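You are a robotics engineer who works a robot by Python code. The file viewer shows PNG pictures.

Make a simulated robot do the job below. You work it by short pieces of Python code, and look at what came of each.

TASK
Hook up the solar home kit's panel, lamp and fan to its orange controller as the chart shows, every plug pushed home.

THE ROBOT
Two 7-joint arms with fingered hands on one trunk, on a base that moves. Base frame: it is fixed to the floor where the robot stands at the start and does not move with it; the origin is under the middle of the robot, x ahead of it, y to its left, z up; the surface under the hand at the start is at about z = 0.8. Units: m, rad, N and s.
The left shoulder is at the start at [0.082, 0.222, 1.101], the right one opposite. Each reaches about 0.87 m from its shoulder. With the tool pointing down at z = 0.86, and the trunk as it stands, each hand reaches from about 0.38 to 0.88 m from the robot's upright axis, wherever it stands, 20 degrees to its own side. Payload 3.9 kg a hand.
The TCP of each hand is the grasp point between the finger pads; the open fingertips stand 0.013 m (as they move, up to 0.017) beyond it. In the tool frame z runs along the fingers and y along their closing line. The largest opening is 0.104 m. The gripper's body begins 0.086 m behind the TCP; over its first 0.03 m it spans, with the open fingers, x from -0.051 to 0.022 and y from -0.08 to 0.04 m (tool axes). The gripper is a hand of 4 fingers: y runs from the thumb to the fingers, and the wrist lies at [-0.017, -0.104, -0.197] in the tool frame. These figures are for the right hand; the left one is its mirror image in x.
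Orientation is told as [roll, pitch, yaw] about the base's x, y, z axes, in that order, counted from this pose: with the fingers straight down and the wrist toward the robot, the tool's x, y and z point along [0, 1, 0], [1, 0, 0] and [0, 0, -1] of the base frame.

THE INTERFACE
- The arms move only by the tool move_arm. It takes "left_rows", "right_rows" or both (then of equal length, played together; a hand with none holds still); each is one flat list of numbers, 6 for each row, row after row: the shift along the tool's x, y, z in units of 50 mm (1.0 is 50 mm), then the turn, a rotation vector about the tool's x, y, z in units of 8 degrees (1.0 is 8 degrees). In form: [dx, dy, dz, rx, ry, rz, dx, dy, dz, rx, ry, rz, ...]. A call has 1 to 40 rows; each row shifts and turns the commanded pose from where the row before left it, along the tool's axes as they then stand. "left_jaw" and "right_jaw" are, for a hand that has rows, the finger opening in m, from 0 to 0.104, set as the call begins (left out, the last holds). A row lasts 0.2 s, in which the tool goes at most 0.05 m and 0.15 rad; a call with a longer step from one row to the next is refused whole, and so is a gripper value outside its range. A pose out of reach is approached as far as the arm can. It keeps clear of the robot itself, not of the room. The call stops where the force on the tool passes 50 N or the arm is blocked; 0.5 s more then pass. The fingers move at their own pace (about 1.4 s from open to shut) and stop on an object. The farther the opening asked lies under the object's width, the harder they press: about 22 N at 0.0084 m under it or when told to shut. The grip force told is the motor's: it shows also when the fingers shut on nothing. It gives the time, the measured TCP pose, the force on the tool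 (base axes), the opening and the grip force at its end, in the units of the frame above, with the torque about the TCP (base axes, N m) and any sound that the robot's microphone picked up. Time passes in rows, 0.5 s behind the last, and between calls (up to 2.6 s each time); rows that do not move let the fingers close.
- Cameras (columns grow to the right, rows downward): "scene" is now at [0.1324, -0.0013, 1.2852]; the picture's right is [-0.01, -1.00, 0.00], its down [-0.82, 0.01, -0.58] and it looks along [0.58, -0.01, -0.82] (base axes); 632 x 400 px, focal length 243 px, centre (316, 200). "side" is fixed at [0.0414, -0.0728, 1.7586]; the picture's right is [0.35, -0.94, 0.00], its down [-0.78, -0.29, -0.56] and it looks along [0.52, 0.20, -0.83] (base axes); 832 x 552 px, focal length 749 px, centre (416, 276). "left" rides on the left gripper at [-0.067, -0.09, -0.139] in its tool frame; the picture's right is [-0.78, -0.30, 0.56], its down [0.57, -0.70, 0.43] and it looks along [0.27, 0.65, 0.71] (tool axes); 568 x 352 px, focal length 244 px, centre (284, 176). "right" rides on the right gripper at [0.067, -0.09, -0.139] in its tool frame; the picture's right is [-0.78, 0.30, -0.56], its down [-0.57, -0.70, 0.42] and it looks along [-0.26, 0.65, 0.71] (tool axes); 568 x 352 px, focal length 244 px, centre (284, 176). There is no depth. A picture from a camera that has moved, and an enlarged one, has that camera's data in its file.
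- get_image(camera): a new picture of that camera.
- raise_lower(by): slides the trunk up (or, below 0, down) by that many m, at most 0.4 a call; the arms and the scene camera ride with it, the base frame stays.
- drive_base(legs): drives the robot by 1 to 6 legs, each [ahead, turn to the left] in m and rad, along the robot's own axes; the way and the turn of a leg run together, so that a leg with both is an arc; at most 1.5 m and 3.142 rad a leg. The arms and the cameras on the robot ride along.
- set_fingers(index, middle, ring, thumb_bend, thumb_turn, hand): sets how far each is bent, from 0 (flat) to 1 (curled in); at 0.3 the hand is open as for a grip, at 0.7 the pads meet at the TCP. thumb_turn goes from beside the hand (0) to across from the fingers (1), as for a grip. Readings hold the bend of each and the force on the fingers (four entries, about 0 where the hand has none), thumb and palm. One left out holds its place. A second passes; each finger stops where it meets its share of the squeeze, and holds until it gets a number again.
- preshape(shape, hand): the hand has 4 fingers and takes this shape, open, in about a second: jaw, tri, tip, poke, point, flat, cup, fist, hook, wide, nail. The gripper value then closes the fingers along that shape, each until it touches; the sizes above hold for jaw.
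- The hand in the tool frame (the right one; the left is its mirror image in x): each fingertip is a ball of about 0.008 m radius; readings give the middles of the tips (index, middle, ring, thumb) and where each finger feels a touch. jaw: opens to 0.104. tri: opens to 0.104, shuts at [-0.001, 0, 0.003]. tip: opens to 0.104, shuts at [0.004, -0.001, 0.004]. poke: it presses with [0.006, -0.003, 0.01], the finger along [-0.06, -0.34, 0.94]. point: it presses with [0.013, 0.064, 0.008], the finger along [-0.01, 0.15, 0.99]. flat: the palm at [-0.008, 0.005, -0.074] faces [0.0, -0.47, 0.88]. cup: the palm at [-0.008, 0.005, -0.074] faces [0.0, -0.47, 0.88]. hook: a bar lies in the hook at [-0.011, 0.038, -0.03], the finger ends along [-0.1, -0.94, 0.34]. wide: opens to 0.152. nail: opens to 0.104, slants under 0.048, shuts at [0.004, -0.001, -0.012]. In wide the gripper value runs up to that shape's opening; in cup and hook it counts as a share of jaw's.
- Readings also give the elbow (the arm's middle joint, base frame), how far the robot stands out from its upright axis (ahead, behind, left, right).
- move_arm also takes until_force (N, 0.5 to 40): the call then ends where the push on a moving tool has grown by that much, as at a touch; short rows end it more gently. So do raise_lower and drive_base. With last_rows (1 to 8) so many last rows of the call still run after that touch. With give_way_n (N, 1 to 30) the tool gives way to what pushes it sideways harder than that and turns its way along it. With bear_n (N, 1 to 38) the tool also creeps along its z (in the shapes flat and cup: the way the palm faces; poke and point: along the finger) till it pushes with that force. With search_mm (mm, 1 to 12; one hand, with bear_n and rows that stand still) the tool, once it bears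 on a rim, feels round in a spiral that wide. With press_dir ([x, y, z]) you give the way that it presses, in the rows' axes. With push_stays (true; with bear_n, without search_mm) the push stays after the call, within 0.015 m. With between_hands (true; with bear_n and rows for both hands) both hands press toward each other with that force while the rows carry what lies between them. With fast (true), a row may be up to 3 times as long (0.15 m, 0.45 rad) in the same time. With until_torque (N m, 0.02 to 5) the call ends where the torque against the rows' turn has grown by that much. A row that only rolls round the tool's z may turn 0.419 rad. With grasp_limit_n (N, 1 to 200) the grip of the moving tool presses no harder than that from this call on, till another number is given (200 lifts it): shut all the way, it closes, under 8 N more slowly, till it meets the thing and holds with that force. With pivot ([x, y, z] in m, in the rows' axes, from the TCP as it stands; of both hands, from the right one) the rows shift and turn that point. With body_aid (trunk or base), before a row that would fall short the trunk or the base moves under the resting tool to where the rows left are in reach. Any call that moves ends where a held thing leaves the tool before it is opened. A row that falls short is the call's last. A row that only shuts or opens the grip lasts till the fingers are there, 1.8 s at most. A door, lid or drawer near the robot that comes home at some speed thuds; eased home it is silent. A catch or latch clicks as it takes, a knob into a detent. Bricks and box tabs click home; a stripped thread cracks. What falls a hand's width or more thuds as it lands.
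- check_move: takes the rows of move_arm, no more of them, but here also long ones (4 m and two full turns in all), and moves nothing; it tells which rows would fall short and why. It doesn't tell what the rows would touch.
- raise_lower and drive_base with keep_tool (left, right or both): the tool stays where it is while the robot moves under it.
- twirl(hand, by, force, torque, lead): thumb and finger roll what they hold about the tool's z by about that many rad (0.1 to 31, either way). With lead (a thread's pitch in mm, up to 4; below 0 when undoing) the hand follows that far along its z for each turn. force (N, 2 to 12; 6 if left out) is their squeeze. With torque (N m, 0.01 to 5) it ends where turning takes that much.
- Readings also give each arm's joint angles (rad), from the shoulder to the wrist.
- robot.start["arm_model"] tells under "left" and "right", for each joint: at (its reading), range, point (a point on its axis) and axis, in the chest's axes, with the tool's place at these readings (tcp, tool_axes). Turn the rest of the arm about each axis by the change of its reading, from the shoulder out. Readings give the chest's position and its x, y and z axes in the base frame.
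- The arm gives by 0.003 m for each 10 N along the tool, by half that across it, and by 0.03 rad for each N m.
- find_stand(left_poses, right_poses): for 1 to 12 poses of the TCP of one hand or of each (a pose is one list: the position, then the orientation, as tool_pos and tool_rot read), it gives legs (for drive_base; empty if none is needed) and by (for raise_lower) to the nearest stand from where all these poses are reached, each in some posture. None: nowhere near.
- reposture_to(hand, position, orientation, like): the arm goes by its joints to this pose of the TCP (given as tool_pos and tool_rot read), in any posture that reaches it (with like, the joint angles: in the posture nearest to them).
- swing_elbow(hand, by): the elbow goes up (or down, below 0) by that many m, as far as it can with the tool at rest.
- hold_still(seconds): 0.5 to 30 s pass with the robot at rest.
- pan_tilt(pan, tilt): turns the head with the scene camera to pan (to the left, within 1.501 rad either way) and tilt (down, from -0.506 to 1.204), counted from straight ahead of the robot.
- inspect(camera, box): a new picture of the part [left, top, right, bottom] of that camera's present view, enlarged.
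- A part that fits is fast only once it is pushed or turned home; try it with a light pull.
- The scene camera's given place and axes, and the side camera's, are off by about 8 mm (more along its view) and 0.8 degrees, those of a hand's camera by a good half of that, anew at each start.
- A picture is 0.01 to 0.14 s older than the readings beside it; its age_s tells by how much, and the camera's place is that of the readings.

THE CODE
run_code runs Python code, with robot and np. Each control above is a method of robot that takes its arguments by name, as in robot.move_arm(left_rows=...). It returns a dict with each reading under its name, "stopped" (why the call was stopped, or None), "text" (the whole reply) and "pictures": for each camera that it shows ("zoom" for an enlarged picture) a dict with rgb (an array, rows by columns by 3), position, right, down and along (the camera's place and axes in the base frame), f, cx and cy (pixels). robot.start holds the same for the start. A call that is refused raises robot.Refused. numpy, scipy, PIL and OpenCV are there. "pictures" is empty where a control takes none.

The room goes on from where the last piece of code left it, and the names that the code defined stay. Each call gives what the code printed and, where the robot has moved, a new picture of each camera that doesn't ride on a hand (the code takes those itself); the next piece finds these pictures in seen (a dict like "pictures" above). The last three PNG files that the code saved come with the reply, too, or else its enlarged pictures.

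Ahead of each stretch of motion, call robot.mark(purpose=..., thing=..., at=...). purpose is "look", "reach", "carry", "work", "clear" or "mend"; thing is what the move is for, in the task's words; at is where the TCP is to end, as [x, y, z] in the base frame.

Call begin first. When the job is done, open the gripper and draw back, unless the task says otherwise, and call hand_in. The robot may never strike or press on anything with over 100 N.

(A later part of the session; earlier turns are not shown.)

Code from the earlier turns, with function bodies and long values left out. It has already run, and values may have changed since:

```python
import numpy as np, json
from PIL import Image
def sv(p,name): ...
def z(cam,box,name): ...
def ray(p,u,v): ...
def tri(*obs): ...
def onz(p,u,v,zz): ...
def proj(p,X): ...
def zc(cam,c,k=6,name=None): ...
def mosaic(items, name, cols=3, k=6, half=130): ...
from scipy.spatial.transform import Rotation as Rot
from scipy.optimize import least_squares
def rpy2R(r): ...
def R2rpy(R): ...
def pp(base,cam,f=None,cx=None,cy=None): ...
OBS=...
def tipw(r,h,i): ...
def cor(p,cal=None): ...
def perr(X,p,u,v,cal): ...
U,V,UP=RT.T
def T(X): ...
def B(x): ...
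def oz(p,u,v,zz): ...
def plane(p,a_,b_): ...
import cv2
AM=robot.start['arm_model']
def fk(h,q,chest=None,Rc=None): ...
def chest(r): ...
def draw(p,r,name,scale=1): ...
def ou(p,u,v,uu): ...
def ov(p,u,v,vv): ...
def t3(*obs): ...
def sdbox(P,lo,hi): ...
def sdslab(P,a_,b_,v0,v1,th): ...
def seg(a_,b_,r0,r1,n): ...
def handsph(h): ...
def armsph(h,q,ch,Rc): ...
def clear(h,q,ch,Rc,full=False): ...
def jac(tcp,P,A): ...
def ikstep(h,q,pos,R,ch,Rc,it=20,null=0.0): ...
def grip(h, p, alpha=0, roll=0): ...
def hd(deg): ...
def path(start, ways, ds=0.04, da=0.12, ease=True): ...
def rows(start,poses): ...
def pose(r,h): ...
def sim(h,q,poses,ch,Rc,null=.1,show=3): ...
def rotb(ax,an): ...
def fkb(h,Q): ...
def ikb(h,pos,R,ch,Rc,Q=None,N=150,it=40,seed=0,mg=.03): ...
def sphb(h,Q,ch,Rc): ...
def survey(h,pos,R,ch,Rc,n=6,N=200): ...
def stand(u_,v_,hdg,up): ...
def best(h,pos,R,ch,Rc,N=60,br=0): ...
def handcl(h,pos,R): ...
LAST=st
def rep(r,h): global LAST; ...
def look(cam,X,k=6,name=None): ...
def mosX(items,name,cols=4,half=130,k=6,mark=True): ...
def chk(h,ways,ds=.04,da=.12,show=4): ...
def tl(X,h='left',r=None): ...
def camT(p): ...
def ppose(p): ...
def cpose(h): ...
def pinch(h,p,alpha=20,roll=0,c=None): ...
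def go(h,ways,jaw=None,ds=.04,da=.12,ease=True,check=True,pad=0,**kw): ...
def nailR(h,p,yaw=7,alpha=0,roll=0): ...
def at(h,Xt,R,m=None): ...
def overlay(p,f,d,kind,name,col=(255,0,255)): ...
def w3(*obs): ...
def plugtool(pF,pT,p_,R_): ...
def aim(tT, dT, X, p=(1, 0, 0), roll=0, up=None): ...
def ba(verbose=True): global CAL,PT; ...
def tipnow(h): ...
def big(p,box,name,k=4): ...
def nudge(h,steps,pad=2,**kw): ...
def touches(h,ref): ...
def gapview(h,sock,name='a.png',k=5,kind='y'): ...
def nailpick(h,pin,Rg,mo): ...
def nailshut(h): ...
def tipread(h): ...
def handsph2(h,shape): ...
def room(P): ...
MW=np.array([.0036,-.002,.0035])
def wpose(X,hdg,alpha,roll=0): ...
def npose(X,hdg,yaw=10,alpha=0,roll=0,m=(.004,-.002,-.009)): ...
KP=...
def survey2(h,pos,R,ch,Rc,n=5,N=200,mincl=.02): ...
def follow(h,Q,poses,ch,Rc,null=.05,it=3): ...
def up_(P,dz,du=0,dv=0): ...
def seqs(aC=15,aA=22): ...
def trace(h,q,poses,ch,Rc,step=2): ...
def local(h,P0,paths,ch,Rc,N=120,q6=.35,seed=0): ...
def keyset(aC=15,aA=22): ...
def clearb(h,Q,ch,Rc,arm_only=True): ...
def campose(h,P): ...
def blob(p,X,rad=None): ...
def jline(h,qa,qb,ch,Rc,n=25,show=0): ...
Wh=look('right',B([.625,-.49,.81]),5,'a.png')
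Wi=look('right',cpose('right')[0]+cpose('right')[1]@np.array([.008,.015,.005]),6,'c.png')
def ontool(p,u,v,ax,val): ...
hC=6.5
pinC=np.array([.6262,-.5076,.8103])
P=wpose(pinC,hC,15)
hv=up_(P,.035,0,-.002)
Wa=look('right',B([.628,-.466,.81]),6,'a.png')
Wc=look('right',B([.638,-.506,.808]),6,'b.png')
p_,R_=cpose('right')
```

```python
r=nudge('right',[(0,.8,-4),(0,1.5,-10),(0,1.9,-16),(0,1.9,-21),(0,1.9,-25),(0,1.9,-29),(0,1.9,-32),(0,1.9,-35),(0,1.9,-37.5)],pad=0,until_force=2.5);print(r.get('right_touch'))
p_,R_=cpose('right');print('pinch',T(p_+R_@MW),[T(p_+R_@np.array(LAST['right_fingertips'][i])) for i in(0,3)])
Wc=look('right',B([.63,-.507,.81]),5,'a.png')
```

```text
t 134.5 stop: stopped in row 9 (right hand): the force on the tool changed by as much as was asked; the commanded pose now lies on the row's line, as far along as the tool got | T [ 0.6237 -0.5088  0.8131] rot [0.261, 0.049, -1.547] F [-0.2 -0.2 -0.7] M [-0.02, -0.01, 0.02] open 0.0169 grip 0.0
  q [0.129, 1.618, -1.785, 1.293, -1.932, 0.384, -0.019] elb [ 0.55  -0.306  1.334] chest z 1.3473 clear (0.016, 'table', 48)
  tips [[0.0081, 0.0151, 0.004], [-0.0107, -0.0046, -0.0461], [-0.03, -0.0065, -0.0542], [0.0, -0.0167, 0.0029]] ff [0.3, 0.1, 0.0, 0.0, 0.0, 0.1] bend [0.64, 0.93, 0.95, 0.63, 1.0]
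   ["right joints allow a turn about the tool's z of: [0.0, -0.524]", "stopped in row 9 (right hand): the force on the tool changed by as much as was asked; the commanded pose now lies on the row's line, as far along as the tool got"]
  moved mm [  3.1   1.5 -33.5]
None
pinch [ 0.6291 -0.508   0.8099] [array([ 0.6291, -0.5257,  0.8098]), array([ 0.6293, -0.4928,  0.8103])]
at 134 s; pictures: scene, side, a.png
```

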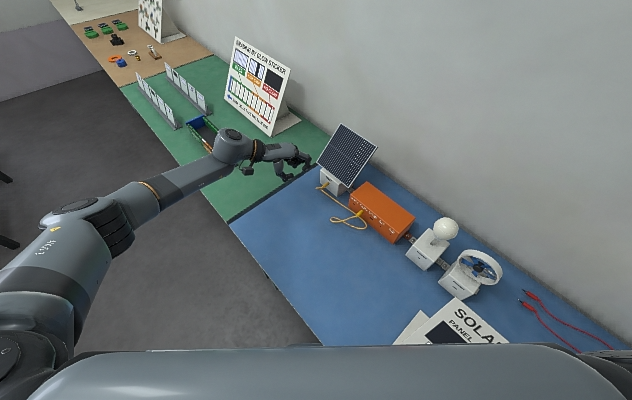

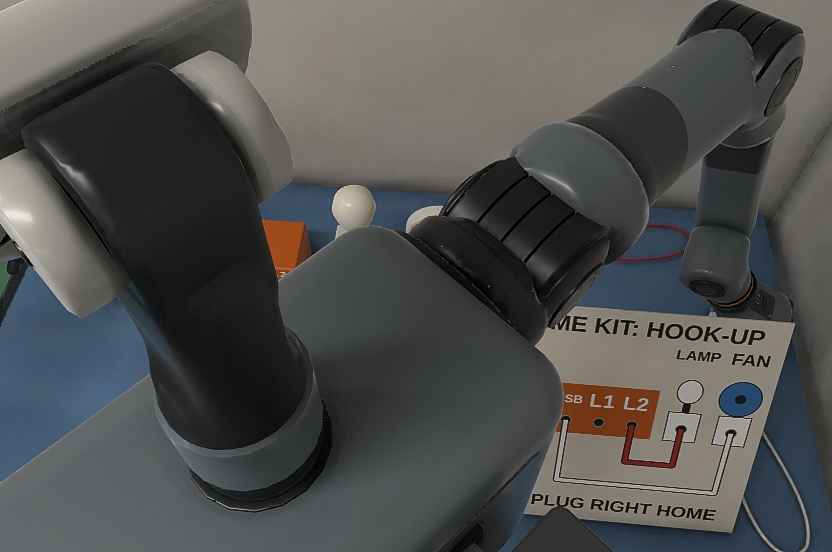

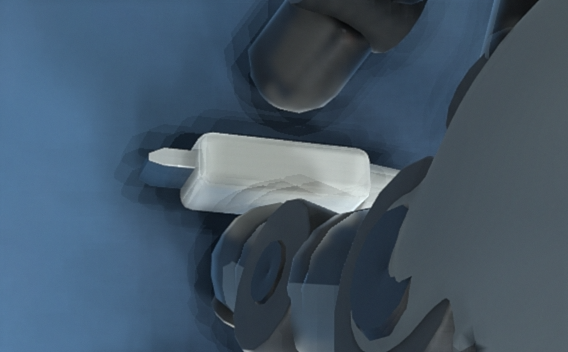

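```python
fr=oz(Wc,201,158,.8125);rr=oz(Wc,370,172,.8125);print(fr,rr)
want=fr+(rr-fr)/np.linalg.norm(rr-fr)*.016;d_=(want-T(p_+R_@MW))*1e3;print(d_)
r=nudge('right',[(d_[0]/2,d_[1]/2,0),(d_[0],d_[1],-.6)],pad=0)
r=robot.move_arm(right_rows=[0.]*6,right_jaw=0.0,grasp_limit_n=7,bear_n=1.5);rep(r,'right');print(r.get('right_touch'))
p_,R_=cpose('right');print('pinch',T(p_+R_@MW),[T(p_+R_@np.array(LAST['right_fingertips'][i])) for i in(0,3)]);touches('right',np.array([.626,-.508,.8]))
Wc=look('right',B([.63,-.507,.81]),5,'a.png')
```

```text
[ 0.6428 -0.5059  0.8125] [ 0.6178 -0.5093  0.8125]
[-2.1655 -0.0889  2.5893]
t 135.1 stop: None | T [ 0.6218 -0.5071  0.8125] rot [0.261, 0.049, -1.546] F [ 0.5 -0.4  0.8] M [-0.04, 0.0, -0.04] open 0.0169 grip 0.1
  q [0.129, 1.62, -1.784, 1.304, -1.953, 0.387, 0.003] elb [ 0.55  -0.306  1.334] chest z 1.3473 clear (0.016, 'table', 48)
  tips [[0.0081, 0.0151, 0.004], [-0.0107, -0.0046, -0.0461], [-0.03, -0.0065, -0.0542], [0.0, -0.0167, 0.0029]] ff [0.5, 0.0, 0.1, 0.1, 0.0, 0.0] bend [0.64, 0.93, 0.95, 0.63, 1.0]
   ["right joints allow a turn about the tool's z of: [0.0, -0.524]"]
  moved mm [-3.6  0.7  0.5]
t 136.8 stop: None | T [ 0.6214 -0.5072  0.8125] rot [0.259, 0.05, -1.549] F [0.4 1.3 0.6] M [-0.01, -0.03, 0.0] open 0.0023 grip 7.2
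  q [0.127, 1.621, -1.784, 1.306, -1.953, 0.386, 0.003] elb [ 0.55  -0.306  1.334] chest z 1.3473 clear (0.016, 'table', 48)
  tips [[0.0071, 0.0063, 0.0038], [-0.0116, -0.0023, -0.0524], [-0.0297, -0.007, -0.0605], [-0.0005, -0.0114, 0.0022]] ff [6.5, 0.0, 0.1, 0.1, 7.1, 0.0] bend [0.7, 0.98, 1.0, 0.67, 1.0]
   ["right joints allow a turn about the tool's z of: [0.0, -0.524]"]
[[0.0049, 0.0016, 0.0035], None, None, [0.0006, -0.0068, 0.0038]]
pinch [ 0.625  -0.5072  0.8104] [array([ 0.6262, -0.5162,  0.8106]), array([ 0.6232, -0.4971,  0.8111])]
  touch mm [array([-0.7, -3.1, 10.6]), array([-2.5,  6.2,  9.6])] mid [-1.6  1.6 10.1]
at 137 s; pictures: scene, side, a.png
```

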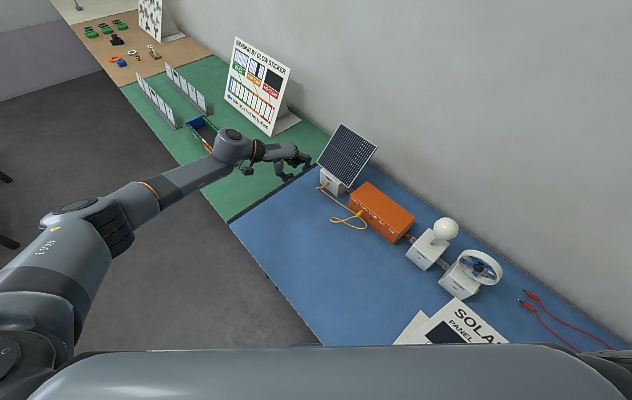

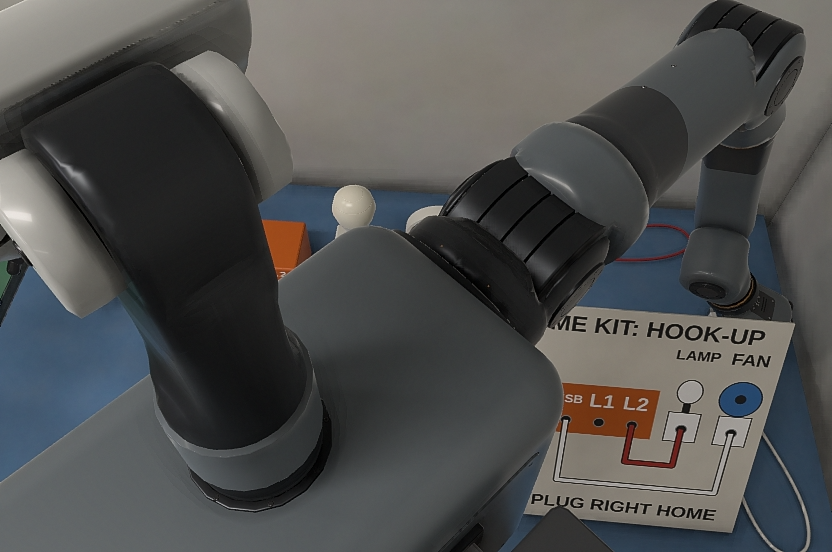

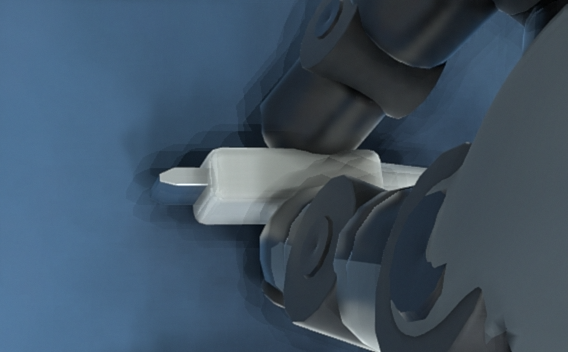

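```python
robot.mark(purpose='carry',thing="white cable's small plug, to the fan",at=[float(x) for x in up_(KP['fan'],0,-.02)[0]])
r=nudge('right',[(0,0,4),(0,0,11),(0,0,20),(0,0,30),(0,0,40),(0,0,47),(0,0,50)],pad=1);print(r.get('right_touch'))
p_,R_=cpose('right')
Wc2=look('right',p_+R_@np.array([.01,-.003,.006]),5,'a.png');Dw=look('side',p_,6,'b.png')
```

```text
t 138.7 stop: None | T [ 0.6207 -0.5065  0.8623] rot [0.261, 0.051, -1.546] F [-0.1  0.2 -0.5] M [-0.03, -0.02, 0.0] open 0.0009 grip 2.7
  q [0.141, 1.796, -1.773, 1.47, -1.96, 0.4, -0.03] elb [ 0.544 -0.309  1.384] chest z 1.3473 clear (0.044, 'side', 39)
  tips [[0.0066, 0.0069, 0.0047], [-0.0109, -0.0042, -0.0534], [-0.0299, -0.0058, -0.0608], [-0.0004, -0.012, 0.003]] ff [3.5, 0.0, 0.0, 0.0, 3.5, 0.1] bend [0.68, 0.98, 1.0, 0.67, 1.0]
   ["right joints allow a turn about the tool's z of: [0.0, -0.524]"]
  moved mm [ 1.2  0.5 50.4]
[[0.0048, 0.0013, 0.0047], None, None, [0.0026, -0.0058, 0.0029]]
at 139 s; pictures: scene, side, a.png, b.png
```

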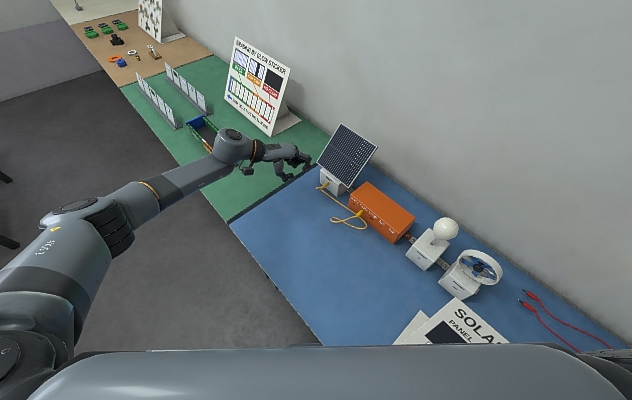

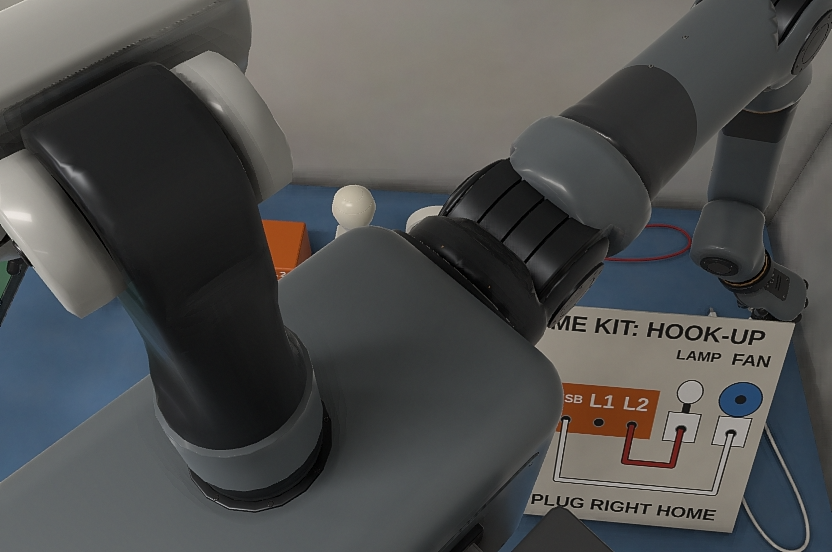

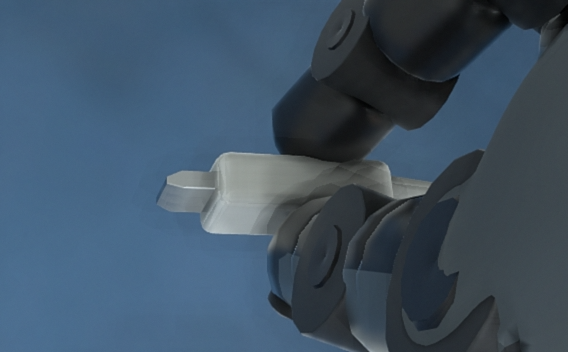

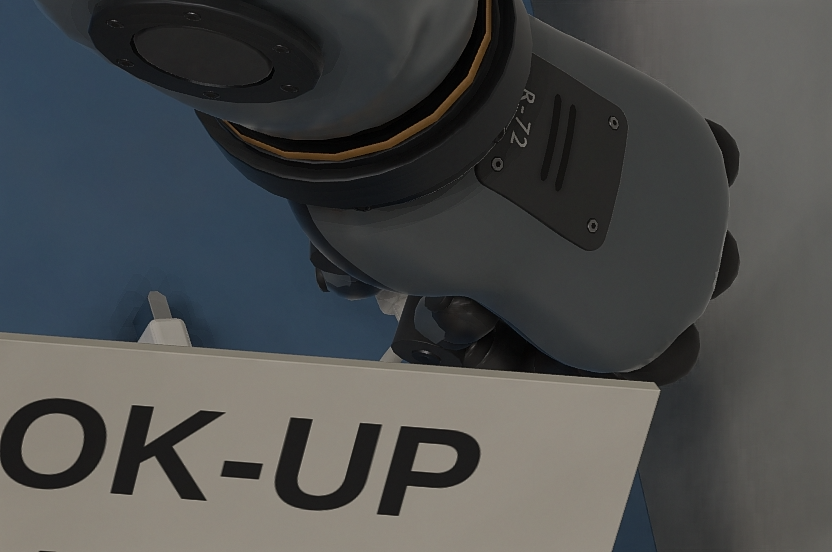

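```python
BOX={'C':(.025,.0125,.0072,.0065,.0083,.0024),'A':(.025,.017,.009,.0095,.012,.0044)}
def boxedges(kind):
    L,W_,T_,Lp,Wp,Tp=BOX[kind];E=[]
    for x0,x1,w,t in((-L,0,W_/2,T_/2),(0,Lp-.0012,Wp/2,Tp/2)):
        c=[(sy*w,sz*t) for sy,sz in((1,1),(1,-1),(-1,-1),(-1,1))]
        for i in range(4):
            a_,b_=c[i],c[(i+1)%4];E+=[((x0,*a_),(x1,*a_)),((x0,*a_),(x0,*b_)),((x1,*a_),(x1,*b_))]
    E.append(((Lp,-Wp/2+.0012,0),(Lp,Wp/2-.0012,0)));return np.array(E)
def drawbox(p,f,F,kind,name=None,col=(255,0,255),im=None):
    # f: middle of the body's front face; F columns: axis, wide direction, thin direction (base frame)
    im=np.ascontiguousarray(np.asarray(p['rgb'])).copy() if im is None else im;q=cor(p)
    for a_,b_ in boxedges(kind):
        cv2.line(im,*[tuple(((proj(q,f+F@x)-.5)*16).astype(int)) for x in(a_,b_)],col,1,cv2.LINE_AA,4)
    if name: Image.fromarray(im).save(name)
    return im
def fitbox(obs,f0,F0,prior=(.003,.1)):
    # obs: (picture, point in plug frame, u, v)
    def res(x):
        F=Rot.from_rotvec(x[3:]).as_matrix()@F0;f=f0+x[:3];r=[]
        for p,X,u,v in obs: r+=list((proj(cor(p),f+F@np.array(X))-[u,v])/1.5)
        return np.r_[r,x[:3]/prior[0],x[3:]/prior[1]]
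    s=least_squares(res,np.zeros(6),x_scale=[.001]*3+[.05]*3);sd=np.sqrt(np.diag(np.linalg.inv(s.jac.T@s.jac)))
    print('fit res px',(res(s.x)[:-6]*1.5).round(1),'sd mm/deg',(sd[:3]*1e3).round(1),np.degrees(sd[3:]).round(1));return f0+s.x[:3],Rot.from_rotvec(s.x[3:]).as_matrix()@F0
pt,Rt_=ppose(Wc)
ax=B(hd(9.5));F0=np.c_[ax,UP,np.cross(ax,UP)];f0=B([.6428,-.5045,.8063])
drawbox(Wc,f0,F0,'C','a.png')
fT=Rt_.T@(f0-pt);FT=Rt_.T@F0;p2,R2=ppose(Wc2);drawbox(Wc2,p2+R2@fT,R2@FT,'C','b.png');print(fT,FT)
r=robot.hold_still(seconds=.5);rep(r,'right');print(r.get('right_touch'))
```

```text
[ 0.0184 -0.009   0.0121] [[ 0.8764  0.2566  0.4076]
 [-0.4091 -0.0501  0.9111]
 [ 0.2542 -0.9652  0.0611]]
t 139.3 stop: None | T [ 0.6206 -0.5069  0.8621] rot [0.262, 0.048, -1.547] F [-0.3  0.2 -0.5] M [-0.02, -0.03, 0.0] open 0.0009 grip 3.1
  q [0.141, 1.796, -1.773, 1.47, -1.96, 0.4, -0.03] elb [ 0.544 -0.309  1.384] chest z 1.3473 clear (0.044, 'side', 39)
  tips [[0.0066, 0.0069, 0.0047], [-0.0109, -0.0042, -0.0534], [-0.0299, -0.0058, -0.0608], [-0.0004, -0.012, 0.003]] ff [3.4, 0.1, 0.1, 0.0, 3.5, 0.0] bend [0.68, 0.98, 1.0, 0.67, 1.0]
[[0.0047, 0.0022, 0.0039], None, None, [0.0021, -0.0068, 0.003]]
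at 139 s; pictures: scene, side, a.png, b.png
```

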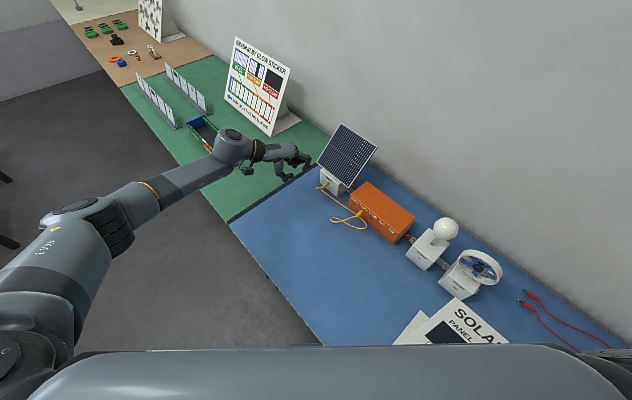

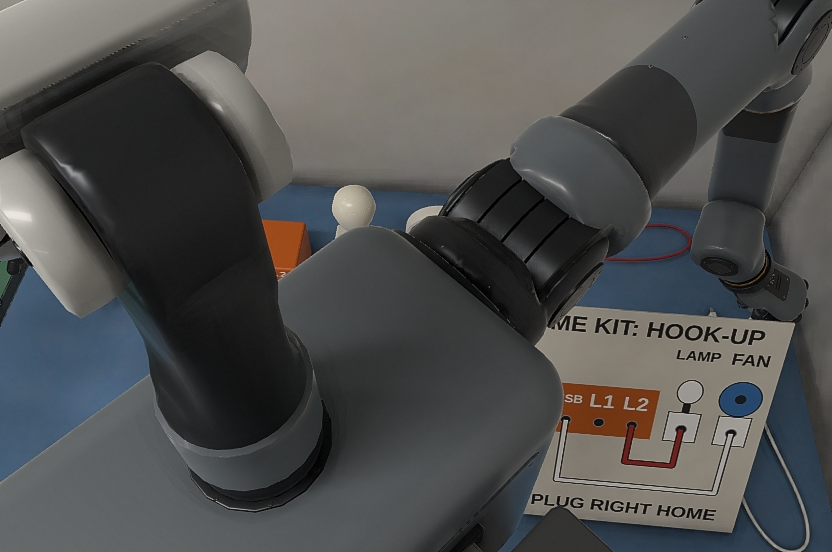

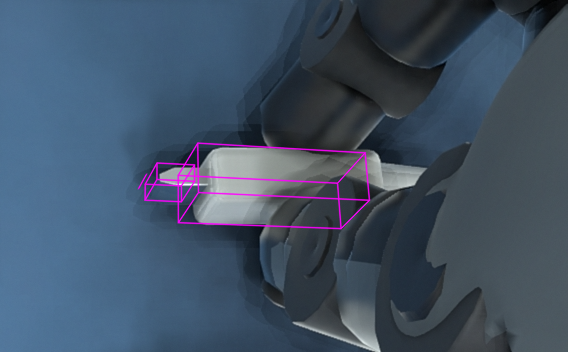

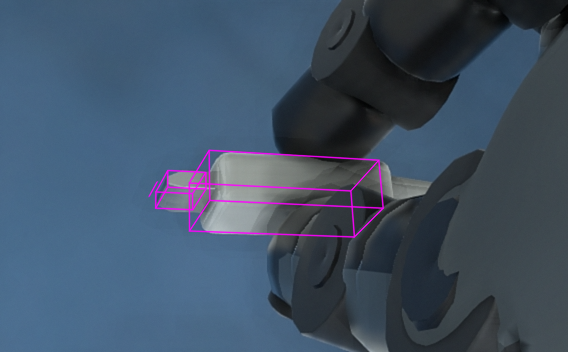

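```python
fT=fT-FT[:,0]*.0017
def aimF(fT,FT,kind,Xtip,hdg=0,roll=90,pitch=0):
    # tool pose: blade tip at Xtip (table frame); roll 0 = on edge as picked, 90 = flat with the thumb on top
    ax=B(hd(hdg));F=Rot.from_rotvec(ax*np.radians(roll)).as_matrix()@np.c_[ax,UP,np.cross(ax,UP)]
    F=Rot.from_rotvec(np.cross(ax,UP)*np.radians(pitch)).as_matrix()@F;R=F@FT.T
    return B(Xtip)-R@(fT+FT[:,0]*BOX[kind][3]),R
fn=T(PT['FAN']);qn=np.array(LAST['right_joint angles']);ch,Rc=chest(LAST)
fin=aimF(fT,FT,'C',fn+[.003,0,0]);print('at socket',handcl('right',*fin))
for off in([-.02,-.03,.04],[-.015,-.05,.05],[-.02,-.06,.07]):
    pre=aimF(fT,FT,'C',fn+off);Q,ok=ikb('right',*pre,ch,Rc,N=300,mg=.12);Q=Q[ok&(Q[:,5]<0)&(Q[:,4]<0)&(Q[:,0]<1.5)];Q=Q[np.argsort(Q[:,2])];print(off)
    for q in Q[np.linspace(0,len(Q)-1,5).astype(int)]:
        _,err,cl,who,mg,spd,H=follow('right',q[None],path(pre,[aimF(fT,FT,'C',fn+[-.012,0,0]),fin],ds=.015),ch,Rc)
        print('  ',q.round(2),jline('right',qn,q,ch,Rc),'then %.3f'%cl[0],who[0],'mg %.2f'%mg[0],H[-1][0][0].round(2))
```

```text
at socket [('table', 0.006), ('fan', 0.006), ('foot', 0.025)]
[-0.02, -0.03, 0.04]
   [ 0.82  1.5  -2.45  1.61 -2.05 -1.02  0.47] (-0.01, 'table', 12, 0.803) then 0.045 chart@0 mg 0.20 [ 0.57  1.44 -2.05  1.48 -2.16 -0.89  0.6 ]
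   [ 0.77  1.53 -2.37  1.62 -2.09 -0.99  0.49] (-0.008, 'table', 12, 0.805) then 0.045 chart@0 mg 0.27 [ 0.55  1.45 -2.02  1.49 -2.18 -0.89  0.6 ]
   [ 0.08  1.66 -1.49  1.68 -2.39 -0.8   0.66] (0.002, 'table', 12, 0.814) then 0.046 chart@0 mg 0.48 [ 0.33  1.5  -1.72  1.51 -2.32 -0.8   0.68]
   [-0.48  1.61 -0.8   1.71 -2.64 -0.69  0.84] (-0.005, 'table', 12, 0.808) then 0.047 chart@0 mg 0.26 [ 0.16  1.51 -1.5   1.53 -2.43 -0.75  0.74]
   [-0.61  1.57 -0.63  1.72 -2.74 -0.66  0.91] (-0.01, 'table', 12, 0.803) then 0.048 chart@0 mg 0.18 [ 0.12  1.51 -1.44  1.53 -2.46 -0.74  0.75]
[-0.015, -0.05, 0.05]
   [ 0.81  1.55 -2.45  1.61 -2.11 -1.04  0.51] (-0.002, 'table', 12, 0.81) then 0.043 chart@0 mg 0.20 [ 0.55  1.45 -2.02  1.49 -2.18 -0.88  0.6 ]
   [ 0.81  1.55 -2.45  1.61 -2.11 -1.04  0.51] (-0.002, 'table', 12, 0.81) then 0.043 chart@0 mg 0.20 [ 0.55  1.45 -2.02  1.49 -2.18 -0.88  0.6 ]
   [ 0.09  1.69 -1.53  1.67 -2.4  -0.86  0.67] (0.009, 'table', 12, 0.821) then 0.044 chart@0 mg 0.47 [ 0.35  1.49 -1.74  1.51 -2.32 -0.81  0.67]
   [-0.57  1.64 -0.73  1.7  -2.65 -0.75  0.85] (0.001, 'table', 12, 0.813) then 0.045 chart@0 mg 0.25 [ 0.18  1.51 -1.52  1.53 -2.42 -0.76  0.73]
   [-0.7   1.6  -0.55  1.71 -2.74 -0.72  0.92] (-0.004, 'table', 12, 0.809) then 0.045 chart@0 mg 0.17 [ 0.15  1.51 -1.47  1.53 -2.45 -0.75  0.75]
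[-0.02, -0.06, 0.07]
   [ 0.83  1.65 -2.45  1.67 -2.18 -1.02  0.53] (0.01, 'table', 11, 0.821) then 0.030 chart@0 mg 0.20 [ 0.51  1.46 -1.97  1.49 -2.2  -0.87  0.61]
   [ 0.83  1.65 -2.45  1.67 -2.18 -1.02  0.53] (0.01, 'table', 11, 0.821) then 0.030 chart@0 mg 0.20 [ 0.51  1.46 -1.97  1.49 -2.2  -0.87  0.61]
   [ 0.06  1.76 -1.51  1.73 -2.4  -0.88  0.66] (0.019, 'table', 11, 0.829) then 0.030 chart@0 mg 0.47 [ 0.36  1.49 -1.76  1.51 -2.31 -0.81  0.67]
   [-0.71  1.7  -0.62  1.74 -2.6  -0.78  0.82] (0.011, 'table', 11, 0.822) then 0.031 chart@0 mg 0.28 [ 0.22  1.51 -1.57  1.52 -2.4  -0.77  0.72]
   [-0.92  1.63 -0.35  1.75 -2.74 -0.73  0.92] (0.002, 'table', 11, 0.813) then 0.032 chart@0 mg 0.16 [ 0.18  1.51 -1.51  1.53 -2.43 -0.76  0.73]
at 139 s; pictures: none, as the robot has not moved
```

```python
s0=cpose('right')
for Xs,rl in(([.65,-.46,.93],0),([.66,-.43,.93],5),([.66,-.42,.92],10)):
  S1=aimF(fT,FT,'C',Xs,8,rl);Q1,err,cl,who,mg,spd,H=follow('right',qn[None],path(s0,[S1],ds=.03),ch,Rc);print(Xs,rl,Q1.round(2),cl,who)
  for off in([-.015,-.035,.04],[-.012,-.06,.05]):
    pre=aimF(fT,FT,'C',fn+off);Q,ok=ikb('right',*pre,ch,Rc,Q=[[.1,1.68,-1.5,1.68,-2.4,-.82,.66]]);print('  ',off,Q.round(2),jline('right',Q1[0],Q[0],ch,Rc))
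print(jline('right',Q1[0],Q[0],ch,Rc,show=3))
```

```text
[0.65, -0.46, 0.93] 0 [[ 0.14  2.08 -1.65  1.76 -1.9   0.52 -0.1 ]] [0.0546] ['chart@0']
   [-0.015, -0.035, 0.04] [[ 0.1   1.66 -1.5   1.66 -2.4  -0.82  0.68]] (0.035, 'fan', 23, 0.854)
   [-0.012, -0.06, 0.05] [[ 0.07  1.69 -1.52  1.65 -2.41 -0.88  0.69]] (0.04, 'chart', 18, 0.862)
[0.66, -0.43, 0.93] 5 [[ 0.15  2.1  -1.63  1.77 -1.74  0.48 -0.26]] [0.0559] ['chart@0']
   [-0.015, -0.035, 0.04] [[ 0.1   1.66 -1.5   1.66 -2.4  -0.82  0.68]] (0.034, 'fan', 23, 0.862)
   [-0.012, -0.06, 0.05] [[ 0.07  1.69 -1.52  1.65 -2.41 -0.88  0.69]] (0.041, 'chart', 20, 0.87)
[0.66, -0.42, 0.92] 10 [[ 0.13  2.09 -1.67  1.74 -1.55  0.37 -0.45]] [0.0563] ['chart@0']
   [-0.015, -0.035, 0.04] [[ 0.1   1.66 -1.5   1.66 -2.4  -0.82  0.68]] (0.034, 'fan', 23, 0.864)
   [-0.012, -0.06, 0.05] [[ 0.07  1.69 -1.52  1.65 -2.41 -0.88  0.69]] (0.04, 'chart', 19, 0.872)
    0 [ 0.633 -0.425  0.926] 0.092 chart
    3 [ 0.652 -0.393  0.907] 0.080 chart
    6 [ 0.664 -0.356  0.892] 0.068 chart
    9 [ 0.667 -0.314  0.881] 0.058 chart
    12 [ 0.662 -0.271  0.874] 0.049 chart
    15 [ 0.649 -0.228  0.872] 0.043 chart
    18 [ 0.63  -0.189  0.876] 0.041 chart
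    21 [ 0.604 -0.154  0.884] 0.041 chart
    24 [ 0.574 -0.125  0.896] 0.043 chart
(0.04, 'chart', 19, 0.872)
at 139 s; pictures: none, as the robot has not moved
```

```python
r=robot.hold_still(seconds=0.5) if False else LAST
ch,Rc=chest(LAST)
W1=aimF(fT,FT,'C',[.66,-.43,.93],8,5)
P=path(cpose('right'),[W1],.03,.12,True)
q1=trace('right',LAST['right_joint angles'],P,ch,Rc,2)
W2=aimF(fT,FT,'C',fn+[-.015,-.035,.04])
print('W2 tcp',T(W2[0]),R2rpy(W2[1]))
qb=np.array([0.1,1.66,-1.5,1.66,-2.4,-0.82,0.68])
Q,err,cl,who,mg,spd,H=follow('right',np.array([qb]),[W2]*4,ch,Rc);print(Q.round(2),err,cl,who)
print(jline('right',q1,Q[0],ch,Rc,25,2))
print(LAST['right_opening'],LAST['right_gripper_force'],LAST['right_finger forces'])
for k in seen: print(k)
Image.fromarray(np.asarray(robot.get_image(camera='scene')['pictures']['scene']['rgb'])).resize((1264,800)).save('a.png')
Image.fromarray(np.asarray(robot.get_image(camera='side')['pictures']['side']['rgb'])).save('b.png')
Image.fromarray(np.asarray(robot.get_image(camera='right')['pictures']['right']['rgb'])).resize((1136,704)).save('c.png')
```

```text
0 [ 0.62 -0.5   0.87] [ 0.14  1.83 -1.75  1.51 -1.94  0.41 -0.05] 0.056 chart elb [ 0.55 -0.31  1.39] off [ 0.9 -0.3  0.3]
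2 [ 0.63 -0.47  0.9 ] [ 0.15  1.97 -1.7   1.65 -1.86  0.44 -0.15] 0.068 chart elb [ 0.54 -0.31  1.43] off [ 0.9 -0.4  0.3]
4 [ 0.63 -0.44  0.93] [ 0.15  2.08 -1.65  1.75 -1.76  0.47 -0.24] 0.086 chart elb [ 0.53 -0.3   1.46] off [ 0.8 -0.5  0.3]
5 [ 0.63 -0.43  0.94] [ 0.15  2.1  -1.63  1.77 -1.74  0.48 -0.26] 0.091 chart elb [ 0.52 -0.3   1.47] off [ 0.8 -0.5  0.3]
err 0.0000 cl 0.056 chart@0 margin 0.46 step 0.07
W2 tcp [ 0.5715 -0.1001  0.8855] [-1.422   1.146  -2.9841]
[[ 0.19  1.65 -1.62  1.66 -2.37 -0.83  0.65]] [0.] [0.0453] ['chart@3']
    0 [ 0.633 -0.434  0.936] 0.091 chart
    2 [ 0.644 -0.41   0.919] 0.082 chart
    4 [ 0.652 -0.384  0.903] 0.073 chart
    6 [ 0.658 -0.355  0.89 ] 0.066 chart
    8 [ 0.66  -0.325  0.879] 0.059 chart
    10 [ 0.658 -0.294  0.871] 0.053 chart
    12 [ 0.654 -0.262  0.865] 0.048 chart
    14 [ 0.646 -0.231  0.862] 0.045 chart
    16 [ 0.636 -0.201  0.862] 0.042 table
    18 [ 0.623 -0.173  0.864] 0.041 table
    20 [ 0.607 -0.146  0.869] 0.041 table
    22 [ 0.59  -0.122  0.876] 0.035 fan
    24 [ 0.571 -0.1    0.886] 0.038 fan
(0.034, 'fan', 23, 0.861)
0.0009 3.1 [3.4, 0.1, 0.1, 0.0, 3.5, 0.0]
scene
side
at 139 s; pictures: a.png, b.png, c.png
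```

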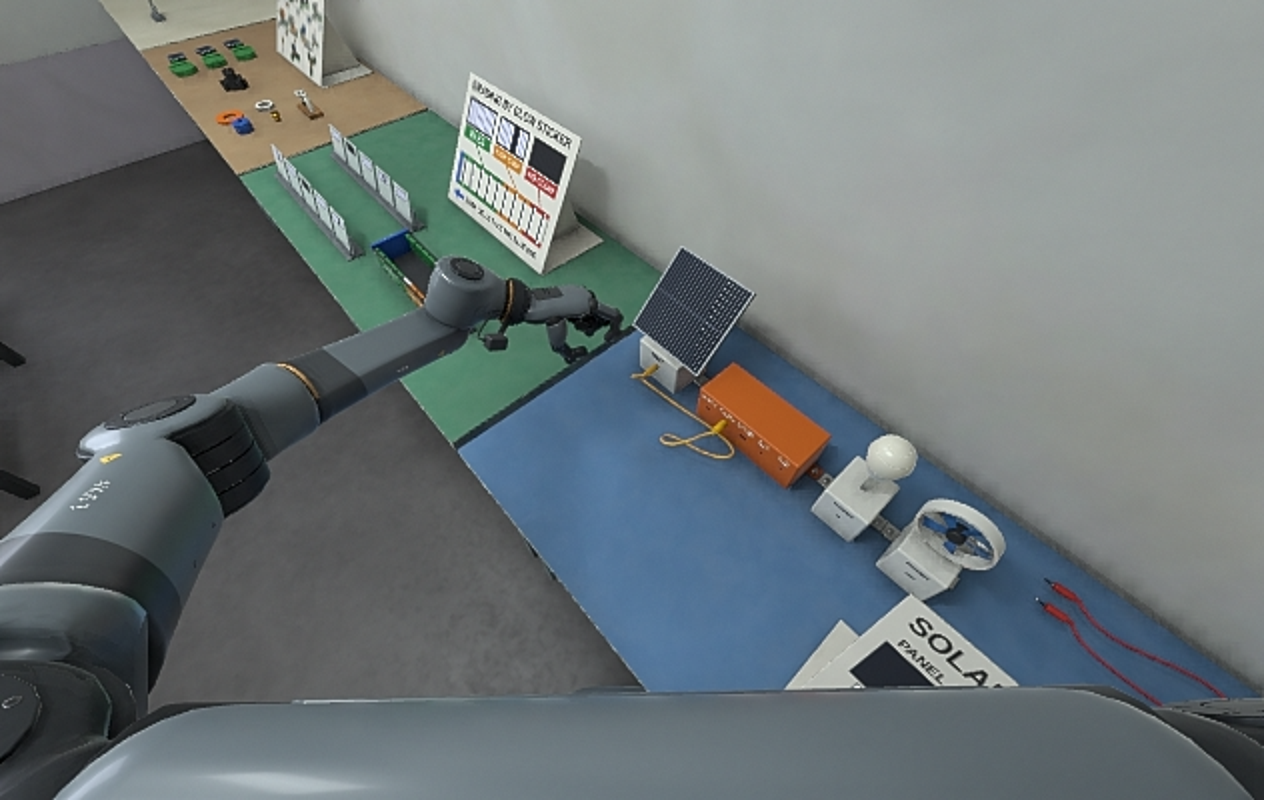

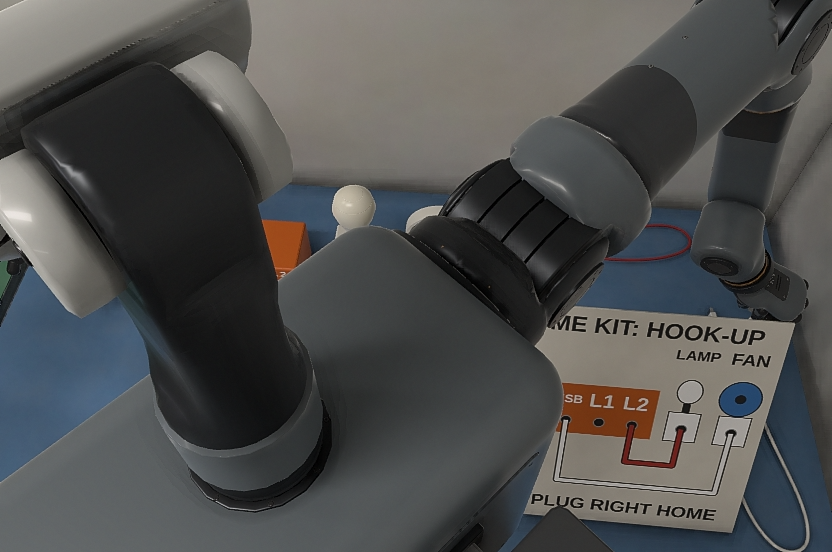

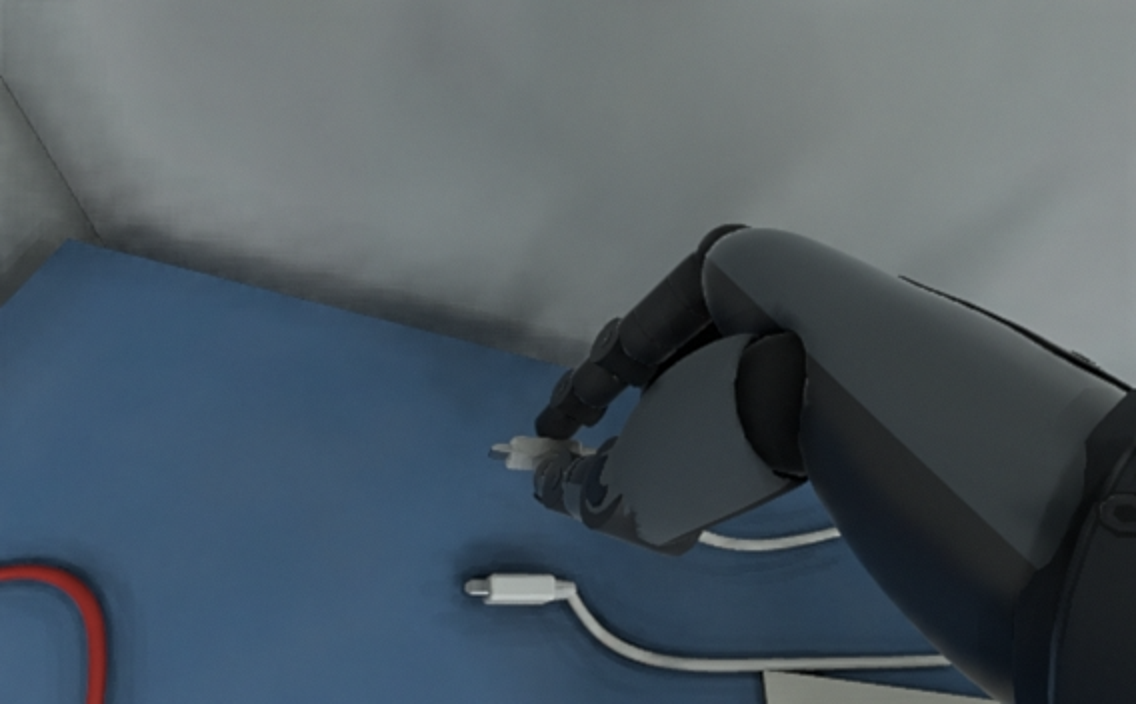

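```python
robot.mark(purpose='carry',thing="fan's white plug",at=[float(x) for x in W2[0]])
r=go('right',[W1],ds=.03)
p_,R_=cpose('right')
Hh=look('right',p_+R_@fT,5,None);drawbox(Hh,p_+R_@fT,R_@FT,'C','a.png')
Image.fromarray(np.asarray(robot.get_image(camera='right')['pictures']['right']['rgb'])).resize((1136,704)).save('c.png')
```

```text
sim q [ 0.15  2.1  -1.63  1.77 -1.74  0.48 -0.26] worst (0.052, 'side', 39, 0) rows 6
t 140.8 stop: None | T [ 0.6316 -0.4332  0.9359] rot [0.226, 0.127, -1.575] F [ 0.3 -0.2  0.3] M [-0.03, 0.0, 0.0] open 0.0018 grip 2.6
  q [0.211, 2.107, -1.691, 1.777, -1.773, 0.487, -0.244] elb [ 0.52  -0.301  1.469] chest z 1.3473 clear (0.088, 'chart', 33)
  tips [[0.0066, 0.0069, 0.0047], [-0.0106, -0.0038, -0.0519], [-0.0302, -0.006, -0.0599], [0.0011, -0.0115, 0.0033]] ff [3.6, 0.0, 0.1, 0.0, 3.7, 0.0] bend [0.68, 0.97, 0.99, 0.67, 1.0]
   ["right joints allow a turn about the tool's z of: [5.061, -0.524]"]
  cpose [ 0.6297 -0.433   0.9361] off mm [-2.9  1.3 -0.3] deg [-0.31 -0.1   0.08]
at 141 s; pictures: scene, side, a.png, c.png
```

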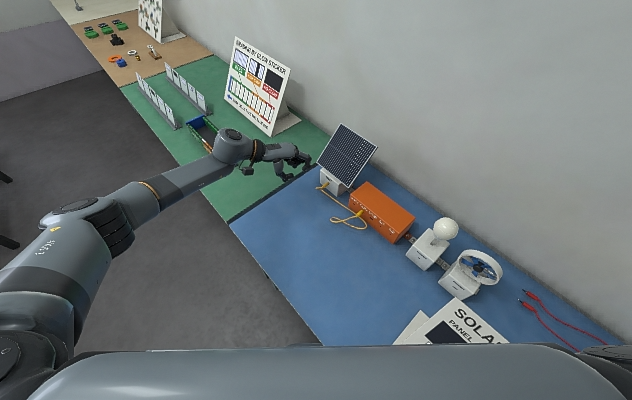

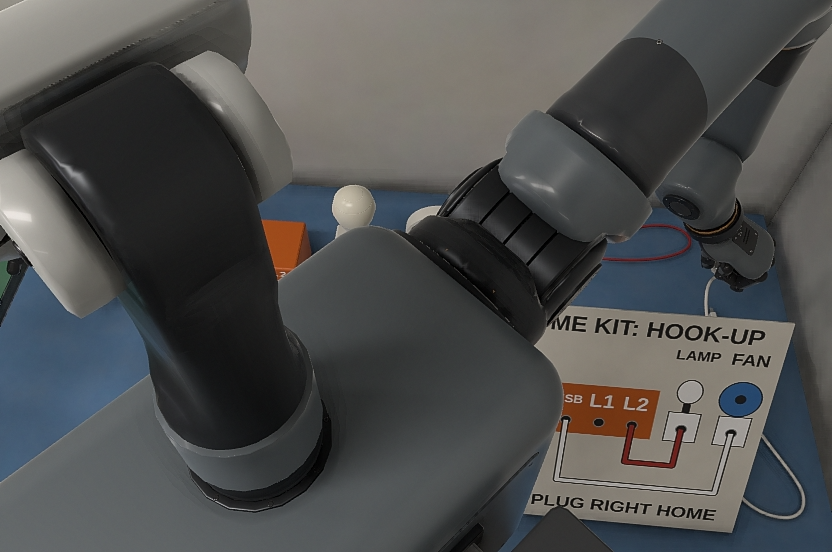

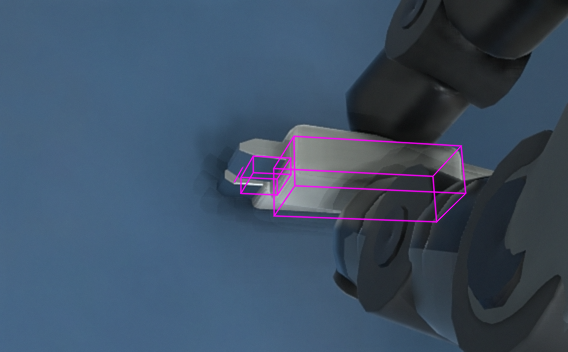

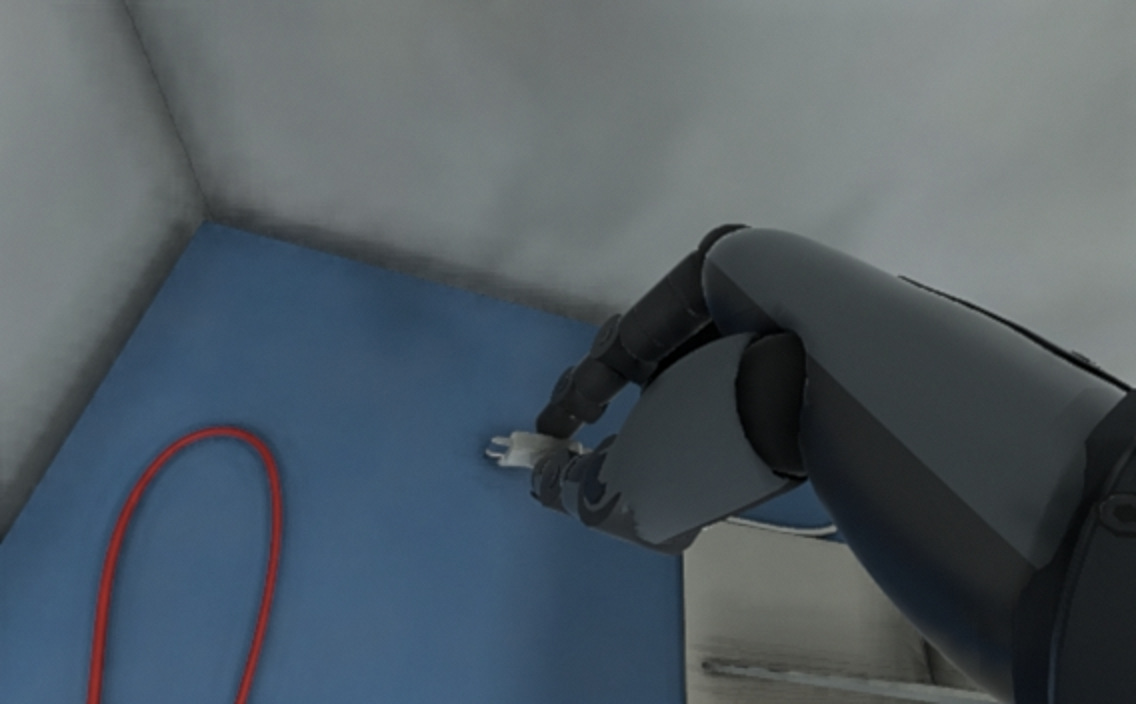

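```python
r=robot.reposture_to(hand='right',position=[float(x) for x in W2[0]],orientation=[float(x) for x in R2rpy(W2[1])],like=[0.22,1.65,-1.62,1.66,-2.37,-0.83,0.65]);rep(r,'right')
p_,R_=cpose('right');print(T(p_),T(p_-W2[0])*1e3)
Hh=look('right',p_+R_@fT,5,None);drawbox(Hh,p_+R_@fT,R_@FT,'C','a.png')
S=look('scene',p_+R_@fT,6,None);drawbox(S,p_+R_@fT,R_@FT,'C','b.png')
Image.fromarray(np.asarray(robot.get_image(camera='right')['pictures']['right']['rgb'])).resize((1136,704)).save('c.png')
```

```text
Traceback (most recent call last):
  File "code107", line 1, in <module>
    r=robot.reposture_to(hand='right',position=[float(x) for x in W2[0]],orientation=[float(x) for x in R2rpy(W2[1])],like=[0.22,1.65,-1.62,1.66,-2.37,-0.83,0.65]);rep(r,'right')
Refused: it found no way there; nothing moved
at 141 s; pictures: scene, side
```

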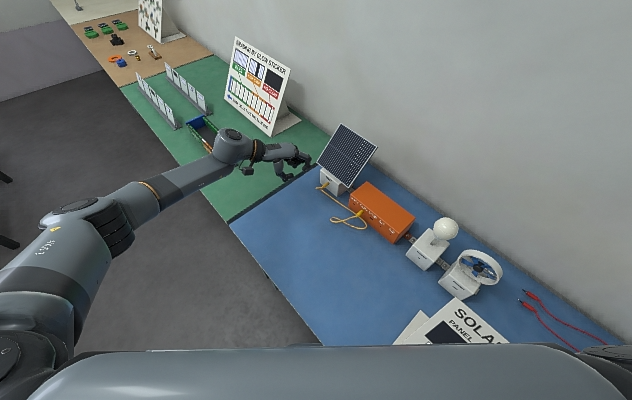

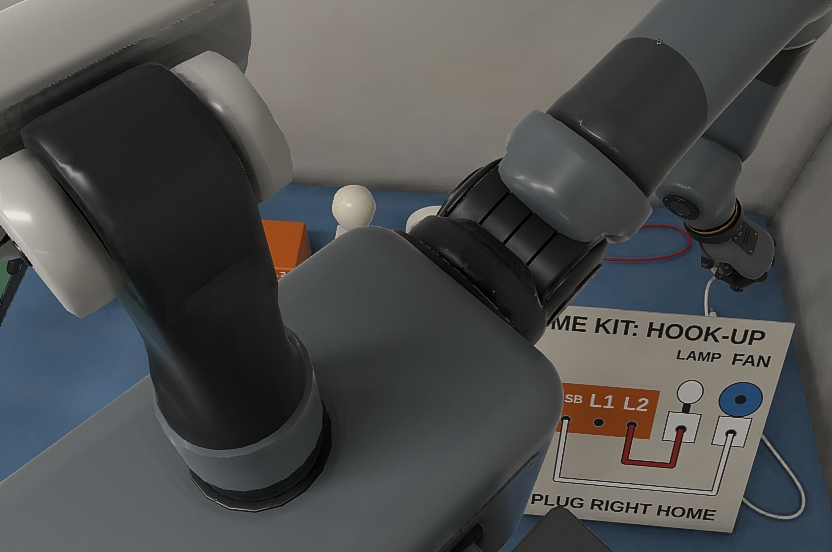

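```python
print(R2rpy(pose(LAST,'right')[1]),LAST['right_tool_rot'],np.abs(rpy2R(R2rpy(W2[1]))-W2[1]).max())
print(np.array(AM['right']['range']))
ch,Rc=chest(LAST);q1=np.array(LAST['right_joint angles'])
for X,hdg,roll in [(fn+[-.015,-.035,.04],0,90),(fn+[-.02,-.07,.06],0,90),([.61,-.16,.92],0,90),([.62,-.2,.93],0,80),([.62,-.2,.96],0,80),([.63,-.25,.94],0,70)]:
    W=aimF(fT,FT,'C',np.array(X),hdg,roll)
    Q,err,cl,who,mg,spd,H=follow('right',np.array([qb]),[W]*4,ch,Rc)
    print(np.round(X,3),roll,Q[0].round(2),'%.4f'%err[0],H[-1][1].round(3),H[-1][2],jline('right',q1,Q[0],ch,Rc))
c=robot.check_move(right_rows=rows(cpose('right'),[W2]));print(c['text'])
```

```text
[ 0.226  0.127 -1.575] [0.226, 0.127, -1.575] 1.4432899320127035e-15
[[-1.1519  2.9671]
 [-0.4014  2.5656]
 [-2.5656  2.5656]
 [ 0.0349  2.5133]
 [-2.8623  2.8623]
 [-2.0071  2.0071]
 [-3.002   3.002 ]]
[ 0.599 -0.094  0.885] 90 [ 0.19  1.65 -1.62  1.66 -2.37 -0.83  0.65] 0.0000 [0.045] ['chart'] (0.034, 'fan', 23, 0.862)
[ 0.594 -0.129  0.905] 90 [ 0.12  1.73 -1.61  1.67 -2.38 -0.91  0.65] 0.0000 [0.031] ['chart'] (0.031, 'chart', 22, 0.875)
[ 0.61 -0.16  0.92] 90 [ 0.12  1.77 -1.63  1.62 -2.42 -1.    0.7 ] 0.0000 [0.039] ['chart'] (0.039, 'chart', 24, 0.887)
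[ 0.62 -0.2   0.93] 80 [ 0.06  1.9  -1.57  1.69 -2.51 -0.88  0.79] 0.0000 [0.044] ['chart'] (0.044, 'chart', 24, 0.905)
[ 0.62 -0.2   0.96] 80 [-0.07  2.   -1.44  1.77 -2.5  -0.9   0.81] 0.0000 [0.052] ['chart'] (0.052, 'chart', 24, 0.92)
[ 0.63 -0.25  0.94] 70 [-0.15  2.01 -1.39  1.72 -2.58 -0.79  0.88] 0.0000 [0.065] ['chart'] (0.065, 'chart', 24, 0.922)
every row is in reach
right fingertips at the last pose, as now bent (base frame): [[0.583, 0.066, 0.877], [0.572, 0.009, 0.897], [0.556, 0.002, 0.907], [0.585, 0.065, 0.897]]
at 141 s; pictures: scene, side
```

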